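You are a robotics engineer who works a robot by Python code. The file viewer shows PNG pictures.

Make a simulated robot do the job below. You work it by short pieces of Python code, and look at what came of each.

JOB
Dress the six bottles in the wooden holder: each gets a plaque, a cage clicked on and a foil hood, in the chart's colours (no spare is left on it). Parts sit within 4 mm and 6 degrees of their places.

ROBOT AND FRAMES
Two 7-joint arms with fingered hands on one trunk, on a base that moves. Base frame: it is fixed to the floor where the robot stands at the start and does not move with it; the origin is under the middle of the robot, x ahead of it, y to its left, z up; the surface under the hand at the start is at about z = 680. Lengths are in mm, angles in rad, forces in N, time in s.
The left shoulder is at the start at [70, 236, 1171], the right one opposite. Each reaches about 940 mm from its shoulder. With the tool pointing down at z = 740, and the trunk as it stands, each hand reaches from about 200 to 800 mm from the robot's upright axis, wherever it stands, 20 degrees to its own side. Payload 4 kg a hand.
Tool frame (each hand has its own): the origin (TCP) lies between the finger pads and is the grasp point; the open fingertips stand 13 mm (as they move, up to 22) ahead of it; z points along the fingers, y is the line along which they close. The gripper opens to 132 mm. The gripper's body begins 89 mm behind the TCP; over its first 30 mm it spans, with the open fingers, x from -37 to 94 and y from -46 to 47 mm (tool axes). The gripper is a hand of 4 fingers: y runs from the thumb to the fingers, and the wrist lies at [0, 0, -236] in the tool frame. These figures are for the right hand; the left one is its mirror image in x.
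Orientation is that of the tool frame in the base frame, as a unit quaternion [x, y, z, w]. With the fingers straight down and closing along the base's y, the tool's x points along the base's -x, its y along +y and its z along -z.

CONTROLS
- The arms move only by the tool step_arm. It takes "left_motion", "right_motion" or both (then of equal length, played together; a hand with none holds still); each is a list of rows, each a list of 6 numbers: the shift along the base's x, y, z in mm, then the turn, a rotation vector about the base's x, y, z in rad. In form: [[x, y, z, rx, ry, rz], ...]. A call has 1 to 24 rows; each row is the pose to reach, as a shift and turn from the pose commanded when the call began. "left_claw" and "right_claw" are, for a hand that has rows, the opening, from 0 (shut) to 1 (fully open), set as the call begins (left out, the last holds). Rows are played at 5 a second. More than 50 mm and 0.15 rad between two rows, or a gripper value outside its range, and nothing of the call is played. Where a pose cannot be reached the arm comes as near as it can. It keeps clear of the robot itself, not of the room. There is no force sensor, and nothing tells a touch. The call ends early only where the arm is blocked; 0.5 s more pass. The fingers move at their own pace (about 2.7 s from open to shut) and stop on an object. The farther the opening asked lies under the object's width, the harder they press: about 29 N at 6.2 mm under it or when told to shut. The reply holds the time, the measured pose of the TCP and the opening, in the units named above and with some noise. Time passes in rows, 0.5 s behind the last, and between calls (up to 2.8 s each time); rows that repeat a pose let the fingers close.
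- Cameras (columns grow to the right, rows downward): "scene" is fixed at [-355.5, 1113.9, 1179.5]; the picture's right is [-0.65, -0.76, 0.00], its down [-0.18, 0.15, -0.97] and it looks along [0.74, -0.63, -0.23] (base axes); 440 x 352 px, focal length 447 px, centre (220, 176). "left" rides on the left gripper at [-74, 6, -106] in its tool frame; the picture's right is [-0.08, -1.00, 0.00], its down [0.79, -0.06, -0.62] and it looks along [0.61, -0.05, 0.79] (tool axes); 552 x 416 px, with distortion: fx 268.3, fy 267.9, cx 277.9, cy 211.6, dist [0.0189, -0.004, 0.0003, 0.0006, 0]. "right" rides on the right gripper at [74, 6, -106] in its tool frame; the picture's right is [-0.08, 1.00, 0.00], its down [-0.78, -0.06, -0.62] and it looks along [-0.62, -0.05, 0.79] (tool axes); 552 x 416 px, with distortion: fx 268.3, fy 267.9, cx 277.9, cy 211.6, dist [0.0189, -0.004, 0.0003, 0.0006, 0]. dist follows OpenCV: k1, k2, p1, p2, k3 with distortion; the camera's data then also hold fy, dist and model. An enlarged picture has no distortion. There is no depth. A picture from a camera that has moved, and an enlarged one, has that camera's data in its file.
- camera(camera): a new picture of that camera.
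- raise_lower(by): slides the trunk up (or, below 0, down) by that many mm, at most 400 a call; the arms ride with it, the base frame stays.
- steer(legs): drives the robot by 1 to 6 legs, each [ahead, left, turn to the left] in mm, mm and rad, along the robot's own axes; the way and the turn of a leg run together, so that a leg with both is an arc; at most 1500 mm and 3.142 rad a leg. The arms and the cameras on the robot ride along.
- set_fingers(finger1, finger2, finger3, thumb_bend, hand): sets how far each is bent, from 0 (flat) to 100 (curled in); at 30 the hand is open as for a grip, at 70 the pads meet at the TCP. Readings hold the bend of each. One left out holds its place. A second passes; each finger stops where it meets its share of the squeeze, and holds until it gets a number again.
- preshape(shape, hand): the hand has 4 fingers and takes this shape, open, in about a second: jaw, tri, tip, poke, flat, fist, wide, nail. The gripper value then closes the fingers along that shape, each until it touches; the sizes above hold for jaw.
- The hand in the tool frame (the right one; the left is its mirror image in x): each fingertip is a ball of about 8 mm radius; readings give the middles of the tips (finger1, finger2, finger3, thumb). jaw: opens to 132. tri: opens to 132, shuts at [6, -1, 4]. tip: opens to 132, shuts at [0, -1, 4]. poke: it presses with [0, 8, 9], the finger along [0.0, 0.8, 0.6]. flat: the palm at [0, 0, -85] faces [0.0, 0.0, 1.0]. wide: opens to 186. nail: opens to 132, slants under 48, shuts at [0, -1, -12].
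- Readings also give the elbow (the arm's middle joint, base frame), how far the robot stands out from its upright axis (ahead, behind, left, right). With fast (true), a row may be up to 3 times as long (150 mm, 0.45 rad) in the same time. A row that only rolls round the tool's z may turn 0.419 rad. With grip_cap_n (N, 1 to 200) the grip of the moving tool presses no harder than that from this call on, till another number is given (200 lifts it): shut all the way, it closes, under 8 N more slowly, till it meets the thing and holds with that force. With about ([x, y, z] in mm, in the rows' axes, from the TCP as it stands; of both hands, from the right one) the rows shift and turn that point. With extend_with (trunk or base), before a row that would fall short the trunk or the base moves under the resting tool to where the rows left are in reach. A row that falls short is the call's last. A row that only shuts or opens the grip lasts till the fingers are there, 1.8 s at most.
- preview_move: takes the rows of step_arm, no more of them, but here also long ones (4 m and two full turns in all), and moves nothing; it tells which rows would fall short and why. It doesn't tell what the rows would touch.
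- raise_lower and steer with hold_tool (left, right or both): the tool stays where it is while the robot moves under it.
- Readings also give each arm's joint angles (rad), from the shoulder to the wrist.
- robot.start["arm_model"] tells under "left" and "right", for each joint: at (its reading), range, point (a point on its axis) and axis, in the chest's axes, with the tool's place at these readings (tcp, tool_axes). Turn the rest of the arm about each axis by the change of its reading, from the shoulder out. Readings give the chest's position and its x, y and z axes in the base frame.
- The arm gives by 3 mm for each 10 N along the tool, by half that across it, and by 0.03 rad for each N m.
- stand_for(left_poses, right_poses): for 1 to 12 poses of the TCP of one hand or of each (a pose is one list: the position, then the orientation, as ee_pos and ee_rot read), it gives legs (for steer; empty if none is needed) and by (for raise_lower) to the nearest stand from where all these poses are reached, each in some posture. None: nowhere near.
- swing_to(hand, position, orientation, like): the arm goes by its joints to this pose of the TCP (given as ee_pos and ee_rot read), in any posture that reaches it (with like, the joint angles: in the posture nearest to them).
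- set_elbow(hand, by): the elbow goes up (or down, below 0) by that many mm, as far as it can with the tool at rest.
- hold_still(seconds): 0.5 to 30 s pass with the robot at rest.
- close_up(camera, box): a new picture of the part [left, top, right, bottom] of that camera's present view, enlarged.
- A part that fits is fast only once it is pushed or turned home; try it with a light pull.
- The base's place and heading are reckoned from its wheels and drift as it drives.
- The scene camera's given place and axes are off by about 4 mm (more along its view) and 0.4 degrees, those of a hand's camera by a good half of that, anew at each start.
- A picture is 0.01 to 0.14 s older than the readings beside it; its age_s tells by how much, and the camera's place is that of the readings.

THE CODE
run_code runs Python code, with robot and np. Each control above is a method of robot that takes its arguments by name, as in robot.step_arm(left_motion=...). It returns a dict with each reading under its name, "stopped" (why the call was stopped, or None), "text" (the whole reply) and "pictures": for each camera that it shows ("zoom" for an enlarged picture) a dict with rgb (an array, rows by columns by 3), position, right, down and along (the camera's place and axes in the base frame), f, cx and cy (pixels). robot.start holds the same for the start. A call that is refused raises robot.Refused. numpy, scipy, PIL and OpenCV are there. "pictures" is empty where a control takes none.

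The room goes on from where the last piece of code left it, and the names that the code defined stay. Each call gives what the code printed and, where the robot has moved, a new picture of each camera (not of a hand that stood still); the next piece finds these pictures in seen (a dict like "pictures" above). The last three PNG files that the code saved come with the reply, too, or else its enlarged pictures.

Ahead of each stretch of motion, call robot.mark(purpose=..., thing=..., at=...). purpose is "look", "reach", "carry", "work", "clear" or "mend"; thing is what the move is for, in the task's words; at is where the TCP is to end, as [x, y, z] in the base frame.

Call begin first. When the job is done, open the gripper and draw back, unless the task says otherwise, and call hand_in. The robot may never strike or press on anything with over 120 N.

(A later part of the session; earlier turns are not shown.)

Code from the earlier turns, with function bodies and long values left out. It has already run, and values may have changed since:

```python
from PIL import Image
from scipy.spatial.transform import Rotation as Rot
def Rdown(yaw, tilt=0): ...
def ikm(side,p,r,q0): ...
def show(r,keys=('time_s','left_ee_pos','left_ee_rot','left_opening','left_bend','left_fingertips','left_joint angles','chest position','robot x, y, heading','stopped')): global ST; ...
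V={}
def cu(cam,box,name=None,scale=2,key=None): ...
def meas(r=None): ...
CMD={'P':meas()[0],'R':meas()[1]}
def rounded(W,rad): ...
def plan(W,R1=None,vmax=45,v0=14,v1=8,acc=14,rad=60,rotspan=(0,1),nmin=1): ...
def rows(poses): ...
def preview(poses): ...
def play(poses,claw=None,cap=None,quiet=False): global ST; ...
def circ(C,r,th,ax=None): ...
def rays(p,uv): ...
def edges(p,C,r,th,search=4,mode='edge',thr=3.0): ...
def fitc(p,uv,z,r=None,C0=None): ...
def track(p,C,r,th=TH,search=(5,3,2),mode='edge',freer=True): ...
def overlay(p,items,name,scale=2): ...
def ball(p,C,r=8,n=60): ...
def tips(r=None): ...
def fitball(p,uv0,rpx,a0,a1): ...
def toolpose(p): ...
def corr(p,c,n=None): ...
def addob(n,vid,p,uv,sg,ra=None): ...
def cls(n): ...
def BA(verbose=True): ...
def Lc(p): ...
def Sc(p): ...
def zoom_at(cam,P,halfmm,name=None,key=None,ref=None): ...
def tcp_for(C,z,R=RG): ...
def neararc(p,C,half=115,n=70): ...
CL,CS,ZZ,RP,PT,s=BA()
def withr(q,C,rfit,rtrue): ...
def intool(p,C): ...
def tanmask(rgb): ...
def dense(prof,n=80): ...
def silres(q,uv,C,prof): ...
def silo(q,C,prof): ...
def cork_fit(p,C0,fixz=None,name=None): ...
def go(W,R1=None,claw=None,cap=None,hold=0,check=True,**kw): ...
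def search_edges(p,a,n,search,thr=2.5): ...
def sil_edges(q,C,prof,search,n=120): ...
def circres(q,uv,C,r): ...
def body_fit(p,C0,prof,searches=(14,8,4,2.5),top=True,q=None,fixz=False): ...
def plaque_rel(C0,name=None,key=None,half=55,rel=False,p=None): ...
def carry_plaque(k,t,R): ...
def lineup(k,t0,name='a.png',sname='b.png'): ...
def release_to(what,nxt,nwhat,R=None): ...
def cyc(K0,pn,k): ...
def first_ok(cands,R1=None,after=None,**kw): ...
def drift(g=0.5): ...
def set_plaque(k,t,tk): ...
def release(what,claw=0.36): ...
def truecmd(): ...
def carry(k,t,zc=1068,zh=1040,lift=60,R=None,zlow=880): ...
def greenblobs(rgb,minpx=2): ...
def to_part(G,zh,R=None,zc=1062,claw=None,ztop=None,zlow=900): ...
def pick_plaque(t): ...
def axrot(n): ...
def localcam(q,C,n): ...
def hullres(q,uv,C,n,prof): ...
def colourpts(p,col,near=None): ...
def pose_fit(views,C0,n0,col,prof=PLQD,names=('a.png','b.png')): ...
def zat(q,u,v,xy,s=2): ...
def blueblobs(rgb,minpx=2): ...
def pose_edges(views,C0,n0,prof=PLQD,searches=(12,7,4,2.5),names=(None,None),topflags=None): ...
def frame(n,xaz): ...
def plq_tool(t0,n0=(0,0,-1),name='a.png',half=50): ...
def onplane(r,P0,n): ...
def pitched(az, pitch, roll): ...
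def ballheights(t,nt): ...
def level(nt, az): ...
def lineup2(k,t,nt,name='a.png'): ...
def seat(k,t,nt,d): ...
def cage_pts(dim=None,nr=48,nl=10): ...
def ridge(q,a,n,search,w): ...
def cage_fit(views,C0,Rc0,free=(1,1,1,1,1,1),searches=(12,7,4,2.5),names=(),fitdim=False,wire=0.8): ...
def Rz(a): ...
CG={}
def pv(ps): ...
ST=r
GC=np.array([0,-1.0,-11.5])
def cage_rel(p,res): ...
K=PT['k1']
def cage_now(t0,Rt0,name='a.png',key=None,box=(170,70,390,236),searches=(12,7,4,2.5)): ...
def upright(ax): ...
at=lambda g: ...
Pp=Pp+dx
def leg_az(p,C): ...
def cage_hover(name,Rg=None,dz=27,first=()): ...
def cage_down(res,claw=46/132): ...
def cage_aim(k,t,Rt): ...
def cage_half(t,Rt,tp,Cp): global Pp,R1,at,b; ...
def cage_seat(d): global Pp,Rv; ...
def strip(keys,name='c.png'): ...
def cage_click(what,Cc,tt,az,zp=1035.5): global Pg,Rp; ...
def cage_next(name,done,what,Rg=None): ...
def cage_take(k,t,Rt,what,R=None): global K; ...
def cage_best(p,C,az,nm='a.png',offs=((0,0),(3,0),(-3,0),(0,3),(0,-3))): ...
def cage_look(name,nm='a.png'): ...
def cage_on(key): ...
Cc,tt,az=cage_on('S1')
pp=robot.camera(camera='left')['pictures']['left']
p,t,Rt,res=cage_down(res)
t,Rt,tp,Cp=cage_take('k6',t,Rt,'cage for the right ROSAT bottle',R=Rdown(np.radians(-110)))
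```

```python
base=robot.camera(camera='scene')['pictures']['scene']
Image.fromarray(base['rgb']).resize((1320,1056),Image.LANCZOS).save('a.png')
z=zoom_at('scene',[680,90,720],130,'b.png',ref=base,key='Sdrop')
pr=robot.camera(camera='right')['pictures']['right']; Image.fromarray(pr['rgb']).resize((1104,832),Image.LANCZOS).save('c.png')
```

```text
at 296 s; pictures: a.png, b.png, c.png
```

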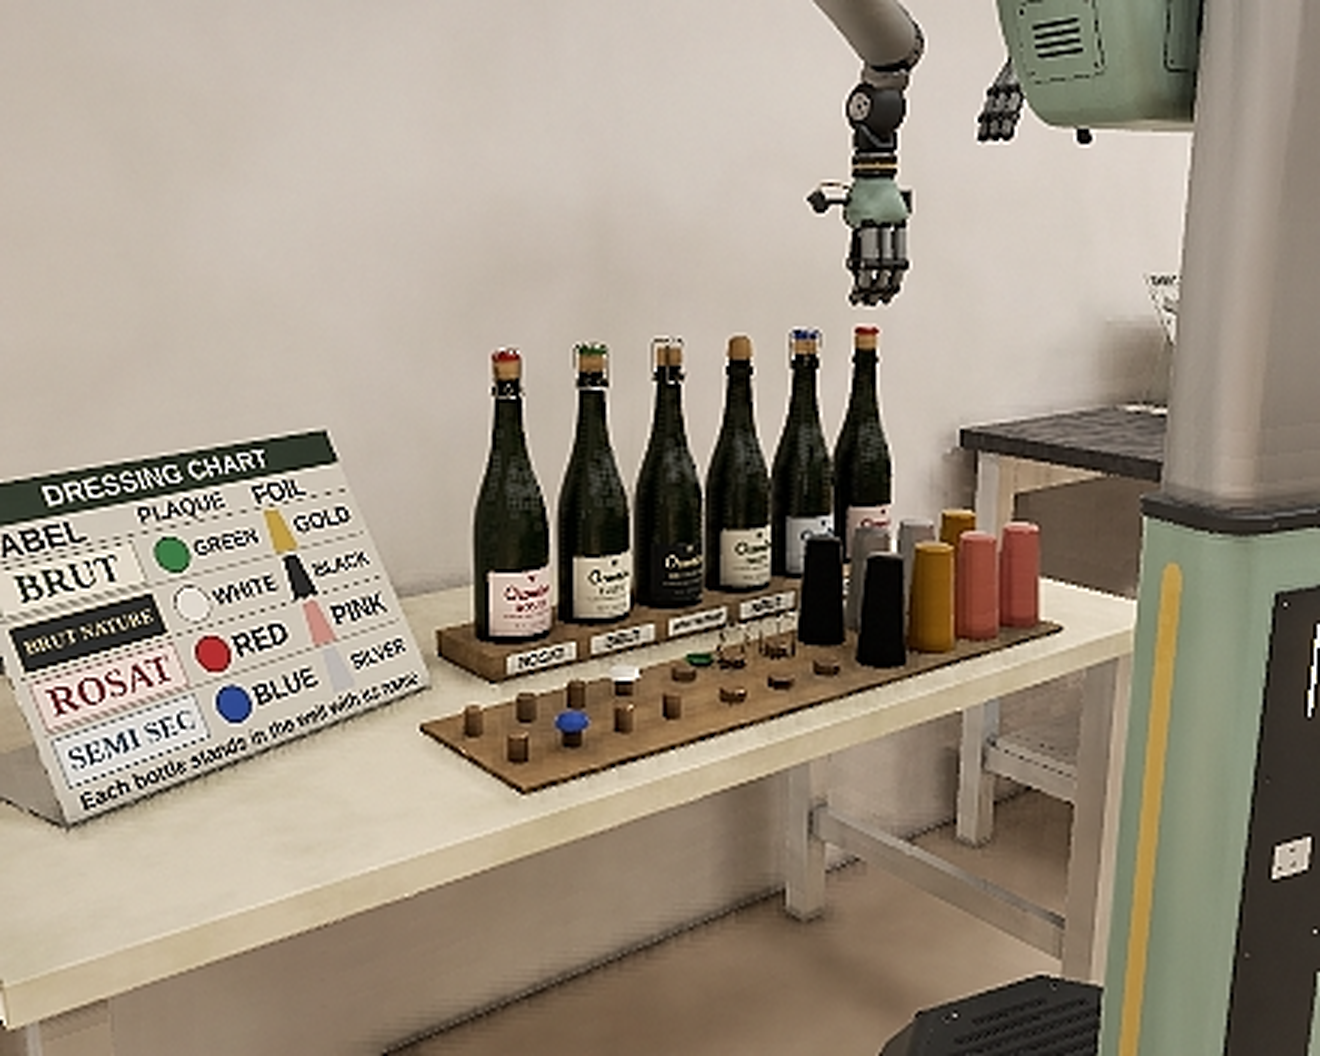

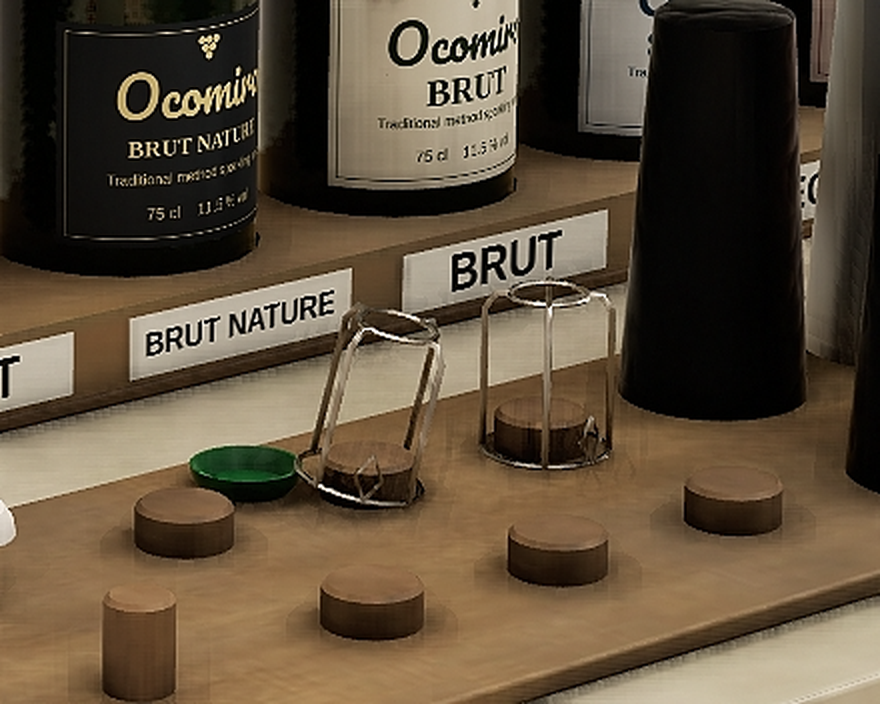

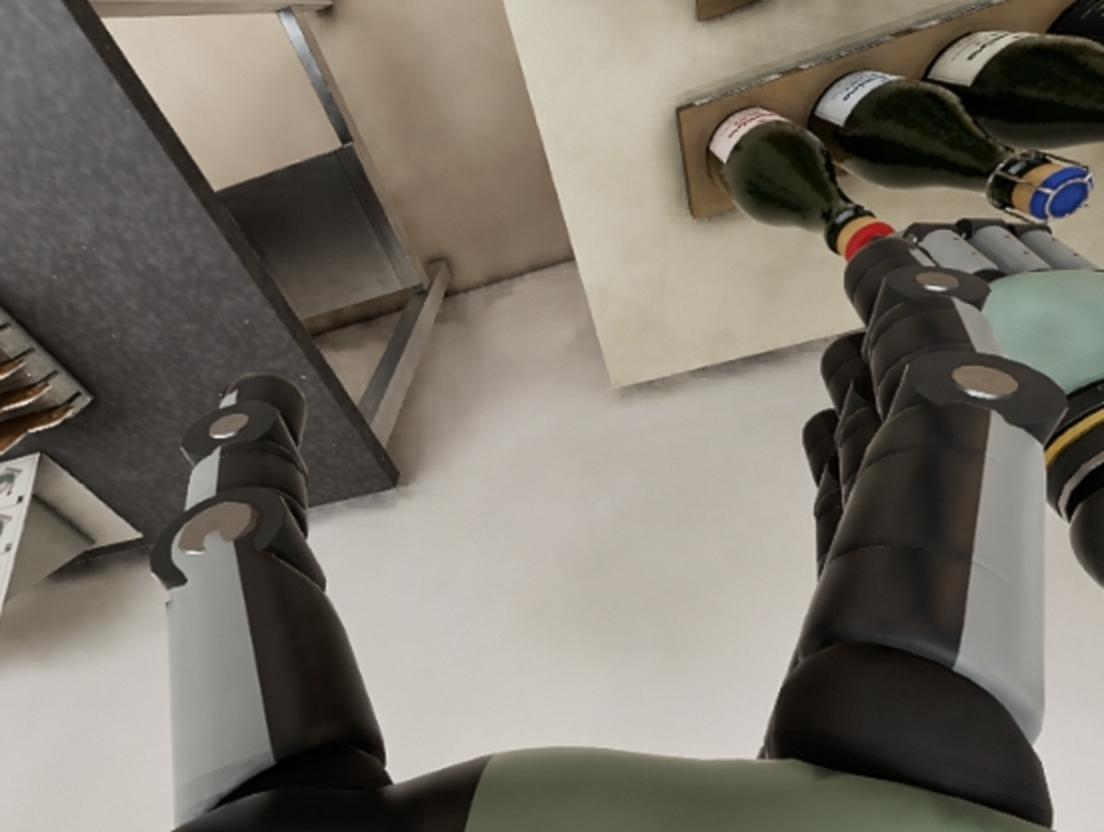

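```python
z=zoom_at('scene',[668,132,712],40,'b.png',ref=base,key='Sdrop2')
im=Image.fromarray(z['rgb'][90:270,120:320]).resize((1000,900),Image.LANCZOS); im.save('a.png')
```

```text
at 296 s; pictures: b.png, a.png
```

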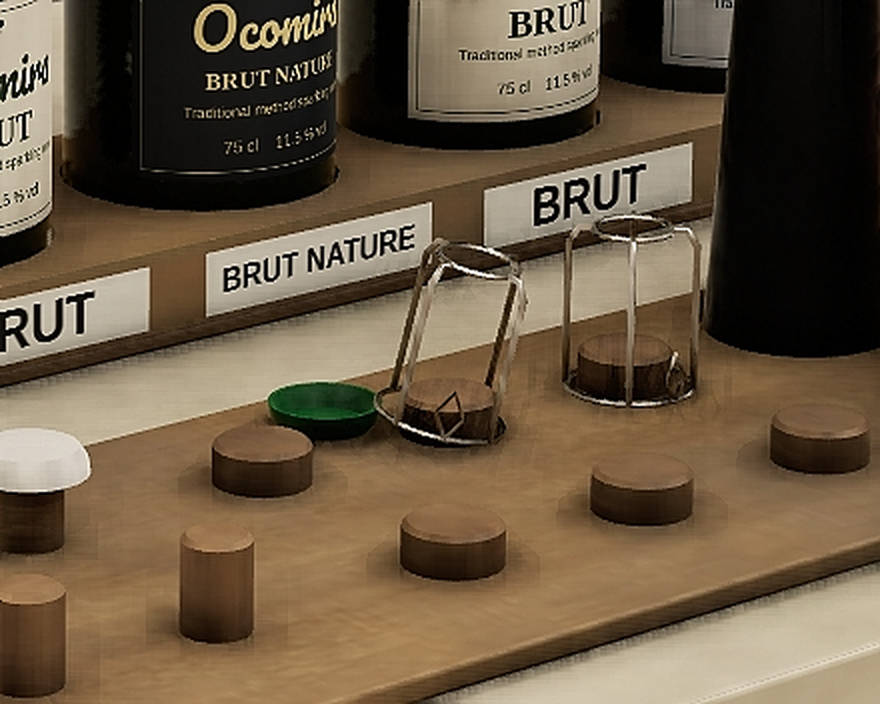

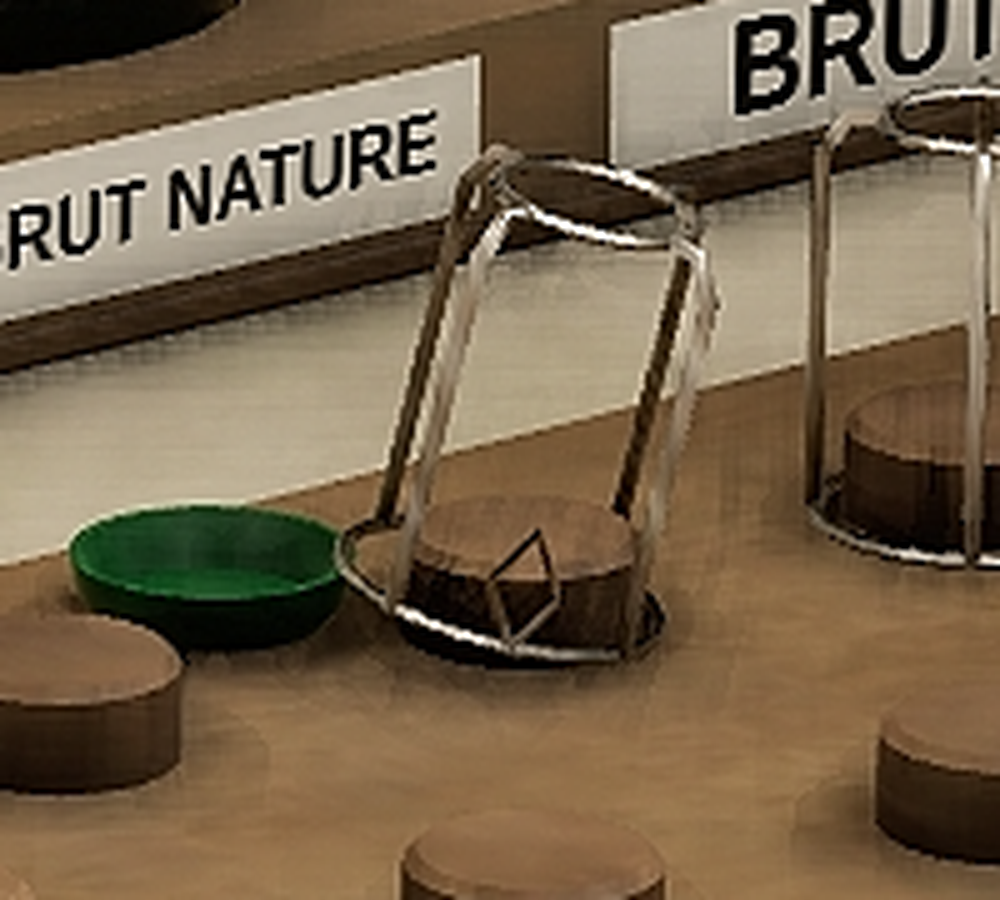

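```python
q=Sc(V['Sdrop2']); best=None
def tiltR(azdeg,deg): 
    a=np.radians(azdeg); return Rot.from_rotvec(np.radians(deg)*np.array([-np.sin(a),np.cos(a),0])).as_matrix()
for az in (-8,-2,4):
  for o in ((0,0),(2,2),(-2,-2)):
    R0=tiltR(-134,12.5)@Rz(np.radians(az)); C0=np.array([668.5+o[0],134+o[1],692])+47.4*R0[:,2]
    r_=cage_fit([q],C0,R0,free=(0,1,1,1,1,1),searches=(5,3,2))
    if best is None or r_[4]>best[4]: best=r_
r_=cage_fit([q],best[0],best[1],free=(0,1,1,1,1,1),searches=(2,),names=['a.png']); Cb,Rb=r_[:2]
print(Cb,Cb-47.4*Rb[:,2],Rb[:,2],np.degrees(np.arccos(Rb[2,2])),np.degrees(np.arctan2(Rb[1,0],Rb[0,0])),r_[3:])
# check of the scene camera on the neighbour
r3=cage_fit([q],CG['cB3'][0],Rz(np.radians(-46.5)),free=(0,1,1,0,0,1),searches=(6,3,2)); print(r3[0],r3[3:])
```

```text
[661.37 125.83 739.61] [668.86 132.62 693.3 ] [-0.16 -0.14  0.98] 12.309249769302157 -6.502312538734523 (0.17651381047755133, 63)
[661.5   63.3  736.77] (0.15278691827156465, 70)
at 296 s; pictures: a.png
```

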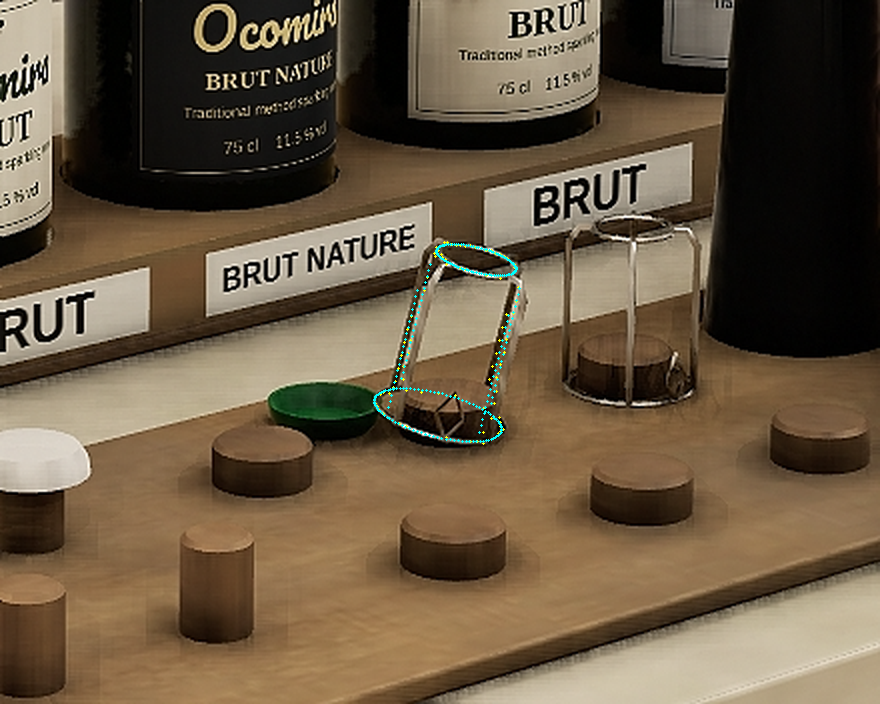

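```python
best=None
for az in (6,9,12,15):
    r_=cage_fit([q],Cb,tiltR(-136,12.3)@Rz(np.radians(az)),free=(0,1,1,1,1,1),searches=(4,3,2)); print(az,np.degrees(np.arctan2(r_[1][1,0],r_[1][0,0])),r_[3:])
    if best is None or r_[4]>best[4]: best=r_
r_=cage_fit([q],best[0],best[1],free=(0,1,1,1,1,1),searches=(2,),names=['c.png']); Cb,Rb=r_[:2]; Cb=Cb-[0,0,1.2]
print(Cb,Rb[:,2],np.degrees(np.arctan2(Rb[1,0],Rb[0,0])))
Rg=Rb@Rdown(np.radians(-90)); Ph=Cb-Rg@np.array([0,-1,27])
P0=CMD['P'].copy()
W=[[P0[0]-110,P0[1]+50,1070],[680,20,950],Ph+Rb[:,2]*85,Ph]
ps=first_ok([(W,[70,120,45])],Rg,v0=14,v1=5,vmax=42,rotspan=(0.2,0.8),after=[Cb-Rg@GC])
robot.mark(purpose='mend',thing='cage left leaning on its peg',at=[float(x) for x in Cb-Rg@GC])
r=play(ps,claw=52/132,cap=200); print(r['left_joint angles'])
p=zoom_at('left',Cb-[0,0,22],48,None,'LcB2b'); best=None
for o in ((0,0),(3,0),(-3,0),(0,3),(0,-3),(2,-2),(-2,2)):
    r_=cage_fit([Lc(p)],Cb+[o[0],o[1],0],Rb,free=(1,1,0,0,0,1),searches=(12,7)); r_=cage_fit([Lc(p)],r_[0],r_[1],searches=(7,4,2.5))
    if best is None or r_[4]>best[4]: best=r_
res=cage_fit([Lc(p)],best[0],best[1],searches=(2.5,),names=['a.png']); t,Rt=cage_rel(p,res)
print(res[0],res[1][:,2],res[3:],'tool',t,Rt[:,2],np.degrees(np.arctan2(Rt[1,0],Rt[0,0])),toolpose(p)[0],CMD['P'])
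```

```text
6 1.036624452861528 (0.16216475602175584, 73)
9 1.01367244060717 (0.16324257313465235, 71)
12 0.8835271455257862 (0.13939997173131632, 74)
15 4.054225419704617 (0.15613475940871158, 70)
[661.37 126.26 738.57] [-0.15 -0.14  0.98] 0.7594243465559788
t 299.8 n 17 pos [655.5 124.1 765. ] d [-0.81  1.58  0.15] dang(mrad) [ 1.7   0.82 -2.35] open 50.9 stop None
[0.96, 0.787, -2.168, 1.756, -0.623, -0.78, -0.473]
[659.66 124.49 739.14] [-0.16 -0.14  0.98] (0.07451311793296565, 108) tool [ 2.59 -0.73 27.4 ] [ 0.    0.01 -1.  ] -93.86395351818085 [654.74 123.23 766.2 ] [656.31 122.52 764.85]
at 300 s; pictures: scene, left, c.png, a.png
```

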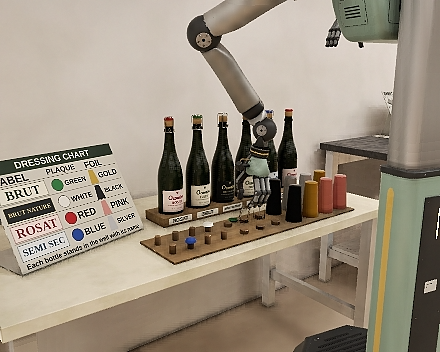

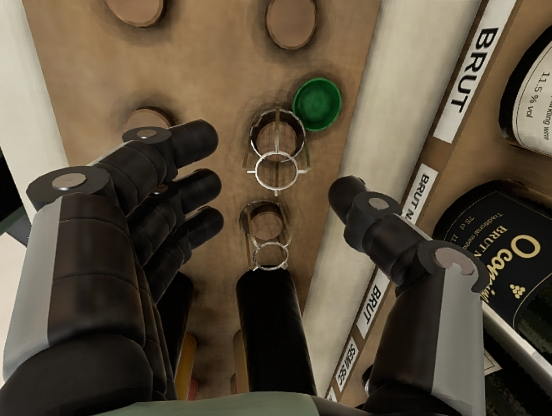

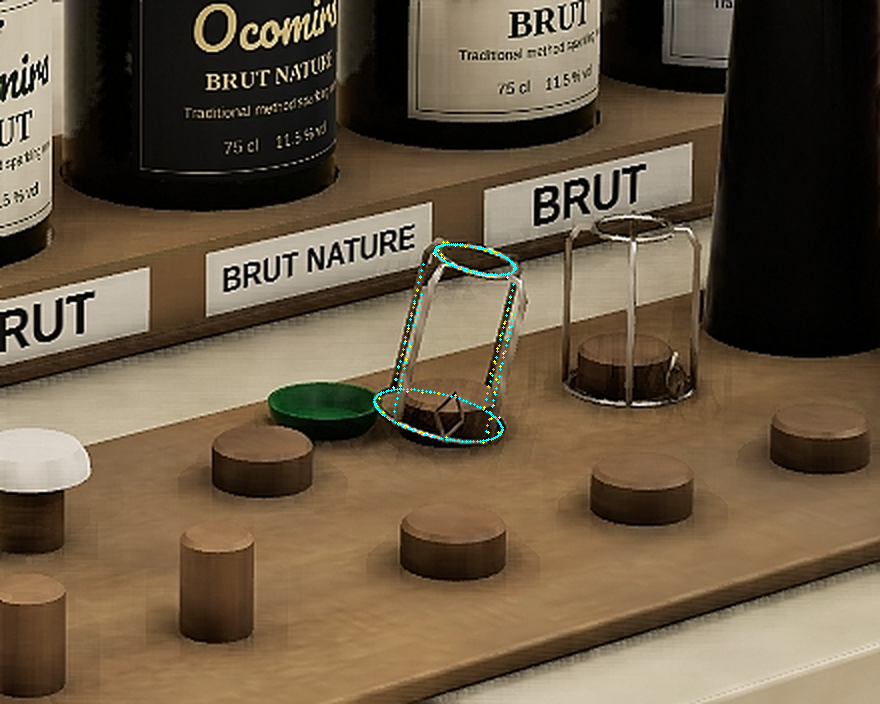

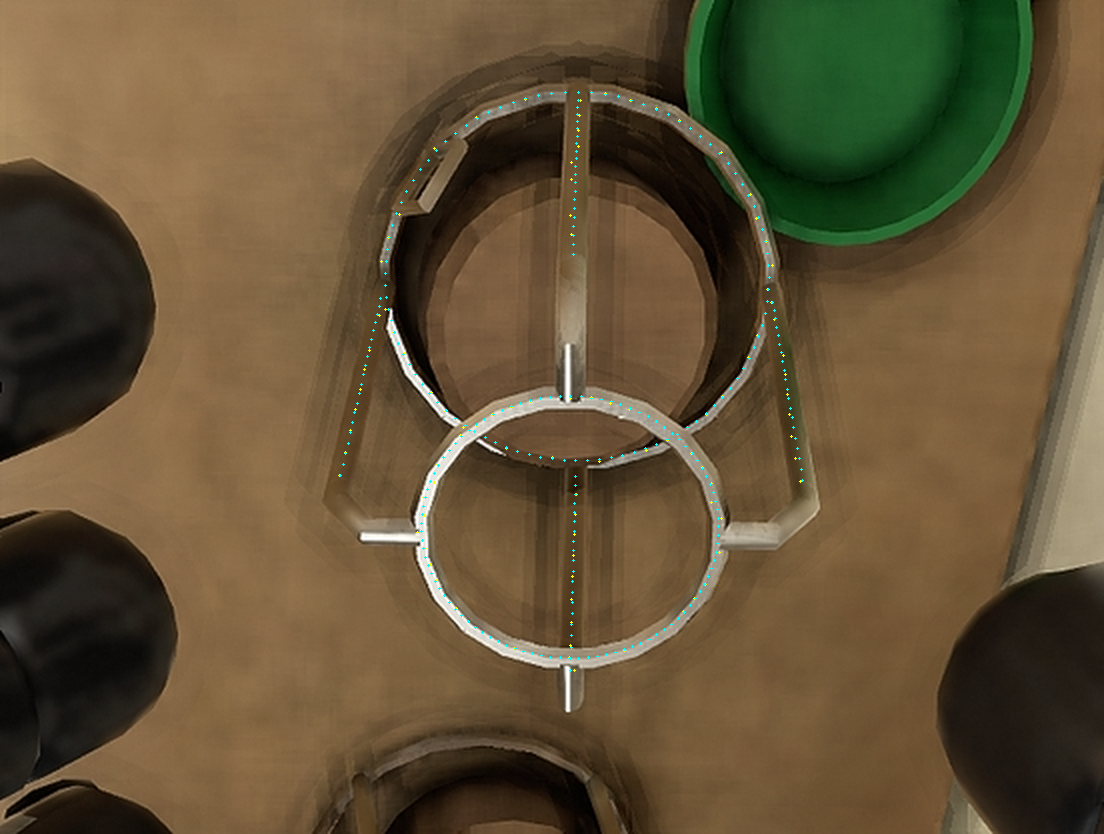

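```python
Cb,Rb=res[0],res[1]; Rg=Rb@Rdown(np.radians(-90)); tgt=Cb-Rg@GC
go([tgt+Rb[:,2]*14,tgt],Rg,v0=9,v1=3,acc=4,vmax=12,rad=8,claw=46/132,cap=200,rotspan=(0,0.6))
def cage_chk(Cb,Rb,nm='a.png'):
    p=cu('left',(170,90,390,256),None); best=None
    for o in ((0,0),(2,0),(-2,0),(0,2),(0,-2)):
        r_=cage_fit([Lc(p)],Cb+[o[0],o[1],0],Rb,free=(1,1,0,0,0,1),searches=(10,6)); r_=cage_fit([Lc(p)],r_[0],r_[1],searches=(6,4,2.5))
        if best is None or r_[4]>best[4]: best=r_
    r_=cage_fit([Lc(p)],best[0],best[1],searches=(2.5,),names=[nm]); t,Rt=cage_rel(p,r_)
    print(r_[0],r_[3:],'tool',t,'at the balls',t+(4.5-t[2])/Rt[2,2]*Rt[:,2],'axis',Rt[:2,2]*1000,'legs %.1f'%np.degrees(np.arctan2(Rt[1,0],Rt[0,0])),'P',toolpose(p)[0],'cmd',CMD['P']); return t,Rt,r_
t,Rt,res=cage_chk(Cb,Rb)
```

```text
t 301.1 n 5 pos [658.4 125.9 727.7] d [-2.11 -0.13 -0.03] dang(mrad) [2.61 1.47 0.18] open 45.9 stop None
[658.18 125.97 739.31] (0.076369597155258, 107) tool [-2.43 -1.31 -9.87] at the balls [-2.18 -1.53  4.5 ] axis [-17.12  15.62] legs -90.3 P [658.69 124.89 729.14] cmd [660.51 126.03 727.73]
at 301 s; pictures: scene, left, a.png
```

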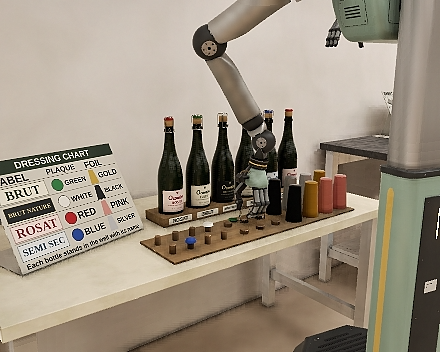

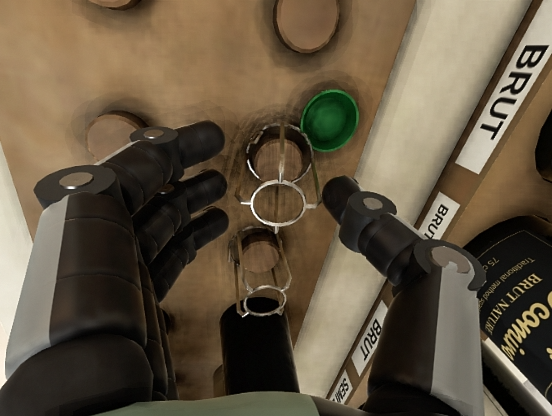

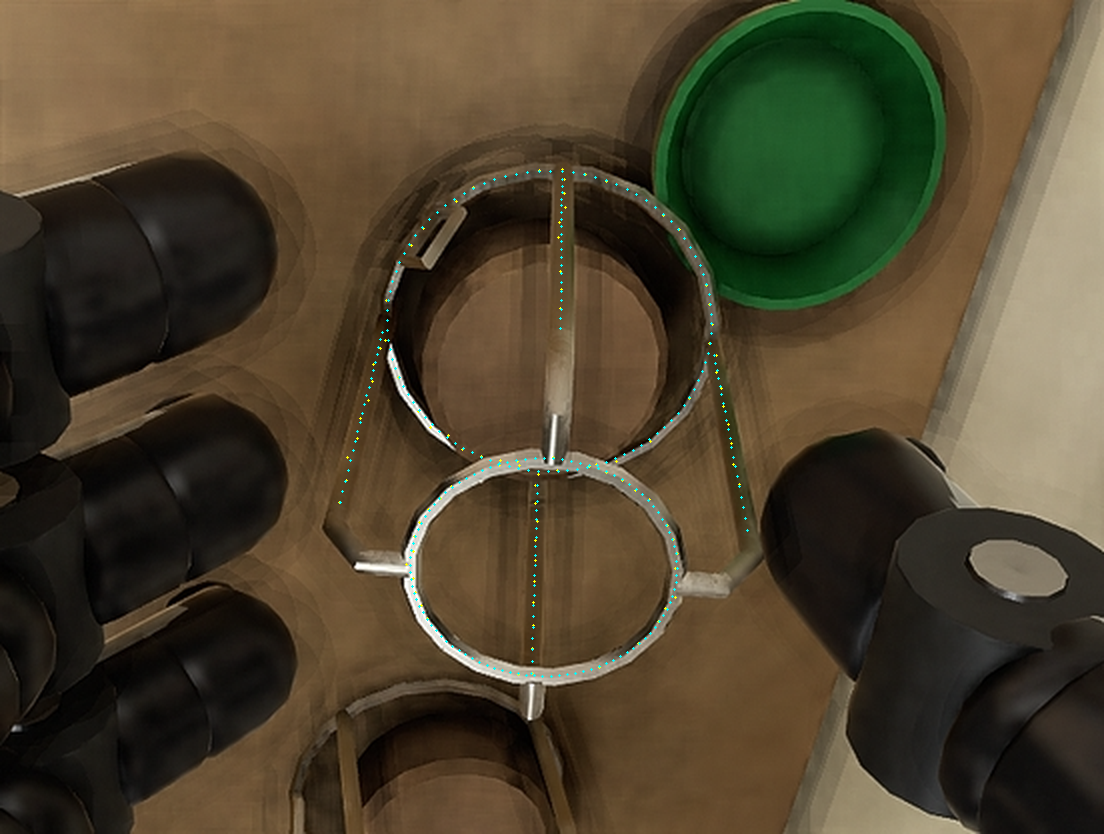

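```python
play([(CMD['P']+CMD['R']@np.array([-2.1,0.3,0.5]),CMD['R'])])
t,Rt,res=cage_chk(res[0],res[1])
```

```text
t 301.6 n 1 pos [660.5 128.3 726.5] d [ 0.41  0.14 -0.96] dang(mrad) [2.61 1.47 0.18] open 45.9 stop None
[659.5  125.45 739.37] (0.07438779596466863, 103) tool [ -0.87  -1.68 -10.99] at the balls [-0.61 -1.93  4.5 ] axis [-16.78  16.39] legs -90.0 P [659.69 126.04 728.24] cmd [660.09 128.16 727.46]
at 302 s; pictures: scene, a.png
```

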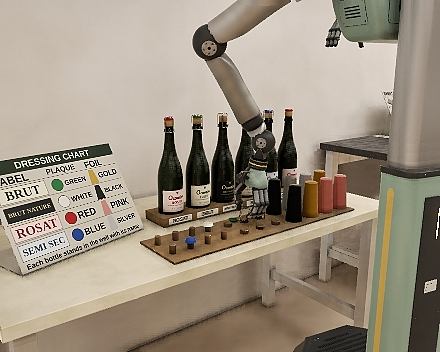

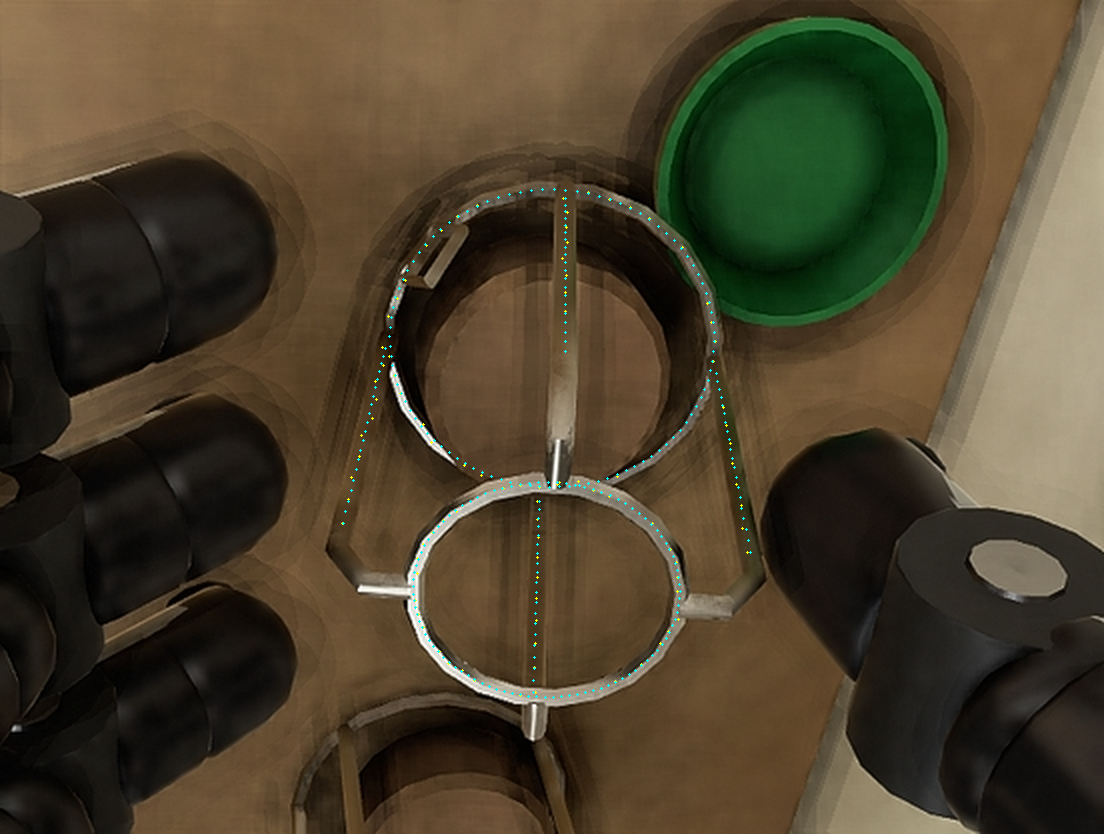

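```python
Pn=CMD['P']+CMD['R']@np.array([-0.9,-0.8,0])
play([(Pn,CMD['R'])]*9,claw=0,cap=7); show(ST,('left_fingertips',))
t,Rt,res=cage_chk(res[0],res[1])
```

```text
t 303.9 n 9 pos [660.4 128.7 726.8] d [-0.39 -0.4  -0.91] dang(mrad) [2.61 1.47 0.18] open 24.4 stop None
left_fingertips [[-22.1, 6.8, 5.2], [0.1, 25.7, 4.8], [22.5, 7.5, 4.9], [-0.2, -26.6, 2.5]]
[658.04 126.14 739.74] (0.0943620237947535, 104) tool [ -1.2   -0.37 -11.14] at the balls [-0.55 -1.35  4.5 ] axis [-41.4  62.6] legs -87.1 P [659.58 126.53 728.64] cmd [660.79 129.1  727.71]
at 304 s; pictures: scene, left, a.png
```

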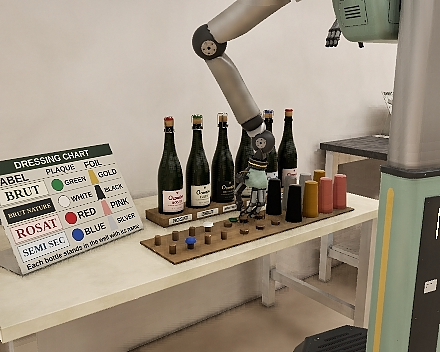

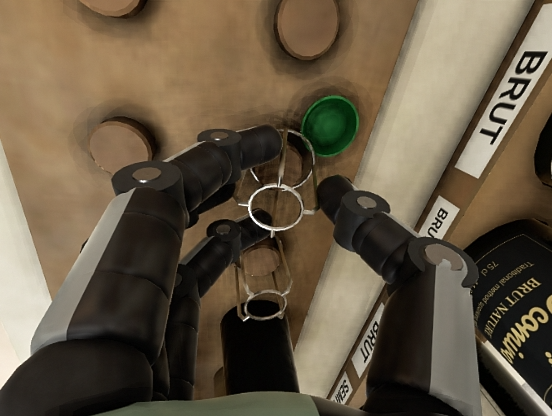

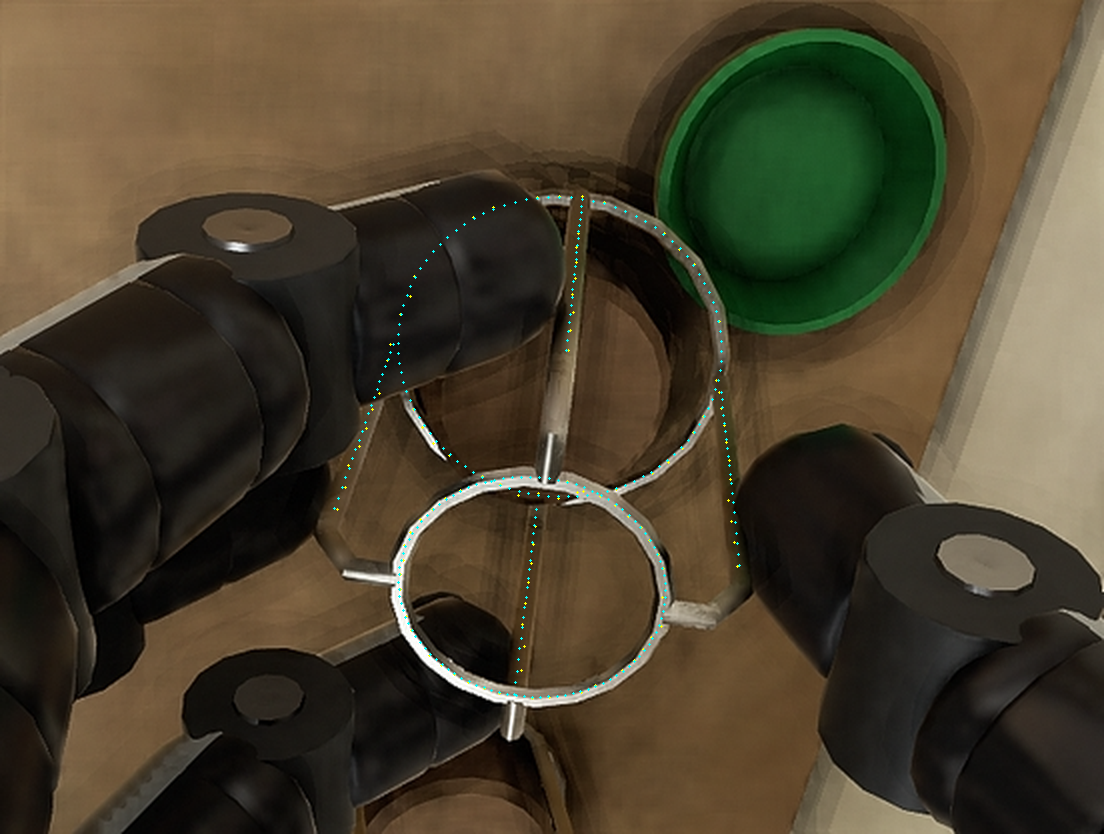

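```python
K=PT['k6']; robot.mark(purpose='carry',thing='cage for the right ROSAT bottle',at=[float(K[0]),float(K[1]),1018])
P0=CMD['P'].copy(); ax=res[1][:,2]*0.8+np.array([0,0,0.2])
play([(P0+ax*s_,CMD['R']) for s_ in (3,8,15,24)]); show(ST,('left_fingertips',))
t,Rt,res=cage_chk(res[0]+ax*24,res[1])
```

```text
t 305.1 n 4 pos [656.2 126.8 751.5] d [-0.28 -0.25  0.4 ] dang(mrad) [ 1.25 -0.21  1.43] open 23.9 stop None
left_fingertips [[-22.1, 6.8, 5.2], [0.1, 25.7, 4.8], [22.5, 7.5, 4.9], [-0.2, -26.6, 2.5]]
[653.05 126.42 764.11] (0.11093584938631137, 102) tool [ -1.15   0.99 -11.71] at the balls [-0.68 -0.05  4.5 ] axis [-28.69  64.18] legs -86.2 P [656.   127.04 752.69] cmd [656.48 127.05 751.1 ]
at 305 s; pictures: scene, left, a.png
```

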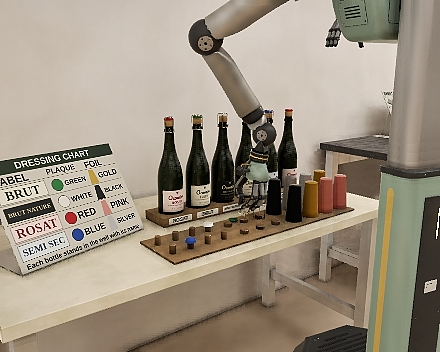

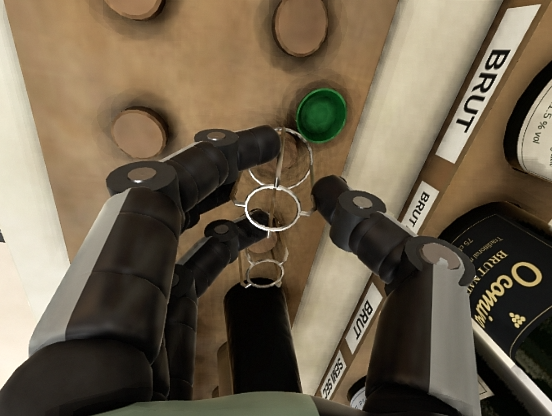

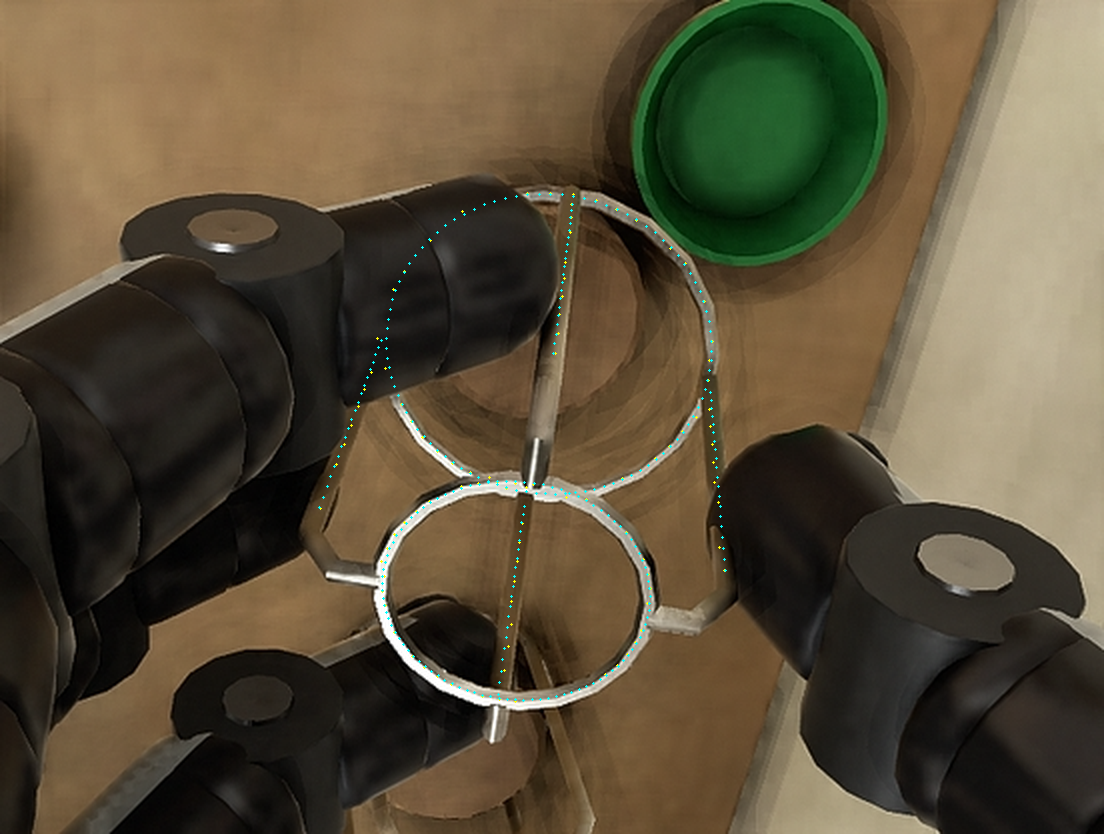

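```python
Rb=Rdown(np.radians(-110)); a=Rb@Rt[:,2]; Rb=Rot.from_rotvec(np.cross(a,[0,0,1])).as_matrix()@Rb
PT['k6']=np.array([836.5,-268.8,1027.]); K=PT['k6']
tt_=Rdown(np.radians(-110)).T@(Rb@t)
h=(K-Rb@t)[:2]; P0=CMD['P'].copy(); c=[]
for f,f2,dx in [(0.4,0.9,112),(0.55,0.95,112),(0.3,0.8,112)]:
    c.append(([P0+[0,0,80],[(P0[0]+K[0]-dx)/2+5,P0[1]+(K[1]-P0[1])*f,950],[K[0]-dx,P0[1]+(K[1]-P0[1])*f2,1079],[*h,1084],[*h,1073]],[35,120,70,22]))
r=play(first_ok(c,Rb,v0=12,acc=11,v1=5,rotspan=(0.1,0.8))); show(r,('left_opening','left_fingertips'))
t,Rt,tp,Cp=cage_aim('k6',t,Rt)
```

```text
t 309.9 n 18 pos [ 835.  -270.3 1072.8] d [-1.44 -0.66 -0.2 ] dang(mrad) [-0.02 -1.69  1.98] open 24.0 stop None
left_opening 24.0
left_fingertips [[-22.6, 6.8, 6.3], [0.1, 25.7, 4.8], [22.7, 6.6, 5.6], [-0.2, -26.6, 2.5]]
cage top [ 836.38 -270.16 1084.49] e 0.07 n 101 tool [ -1.49   0.67 -11.26] bottom [ 0.85 -1.92 36.01] axis mrad [-49.46  54.5 ] legs -86.4
plaque [ 837.1  -269.88 1028.4 ] [-0.33 -3.45 44.67] e 0.10 P [ 835.95 -271.23 1073.17] cmd [ 836.44 -269.64 1073.  ]
at 310 s; pictures: scene, left, a.png, b.png
```

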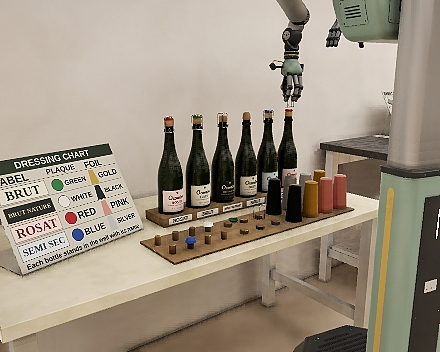

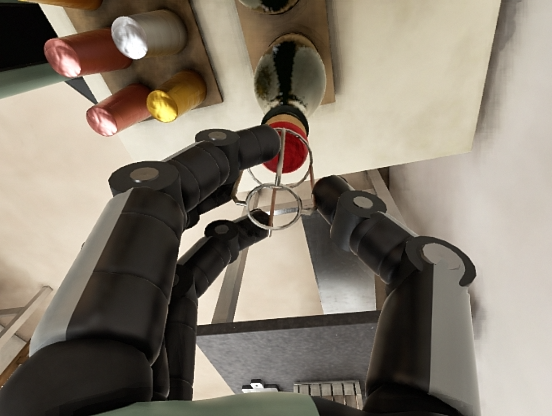

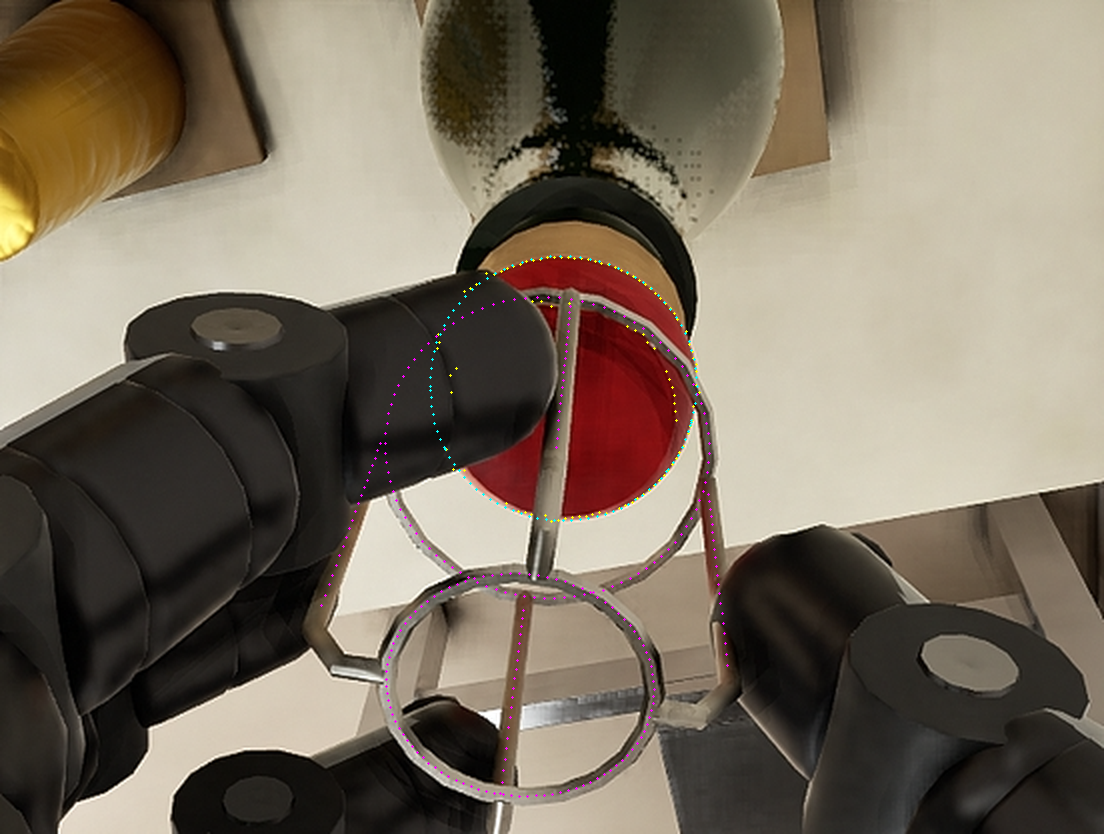

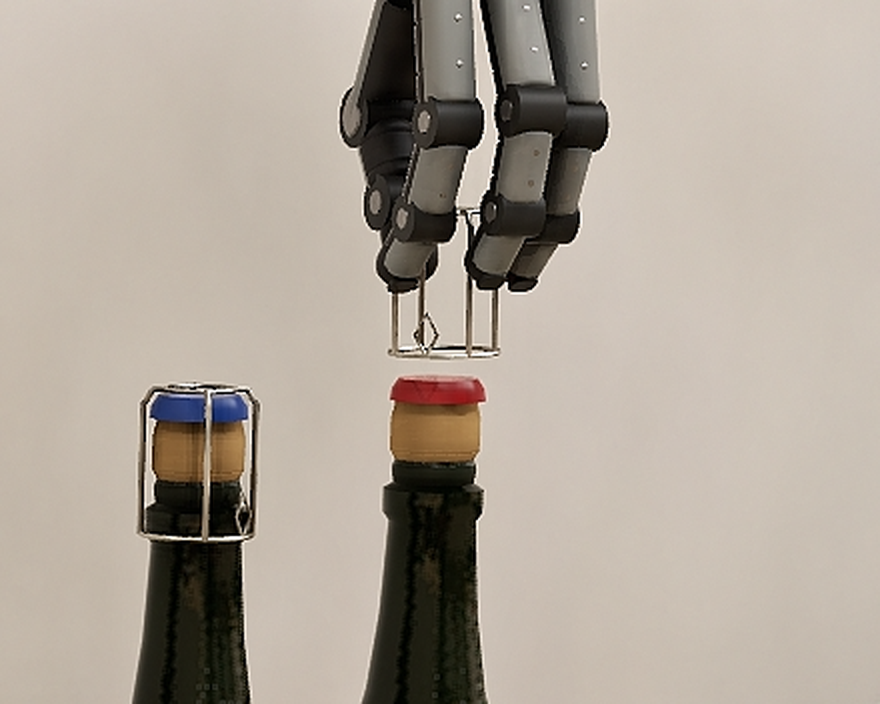

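```python
d=cage_half(t,Rt,tp,Cp)
assert np.hypot(*d[:2])<1.8
Cc,tt,az=cage_seat(d); strip(['Shalf','S0','S1'])
```

```text
t 311.6 n 7 pos [ 835.9 -269.2 1042.9] d [-1.06  1.11  0.5 ] dang(mrad) [4.49 2.08 2.84] open 23.7 stop None
plaque [ 836.06 -268.54 1028.4 ] [-2.58 -0.77 13.88] e 0.14 off the cage axis (tool) [-2.34 -0.06  0.  ] P [ 834.95 -271.66 1042.14] cmd [ 836.96 -270.31 1042.4 ]
Traceback (most recent call last):
  File "code143", line 2, in <module>
    assert np.hypot(*d[:2])<1.8
           ^^^^^^^^^^^^^^^^^^^^
AssertionError
at 312 s; pictures: scene, left, a.png, b.png
```

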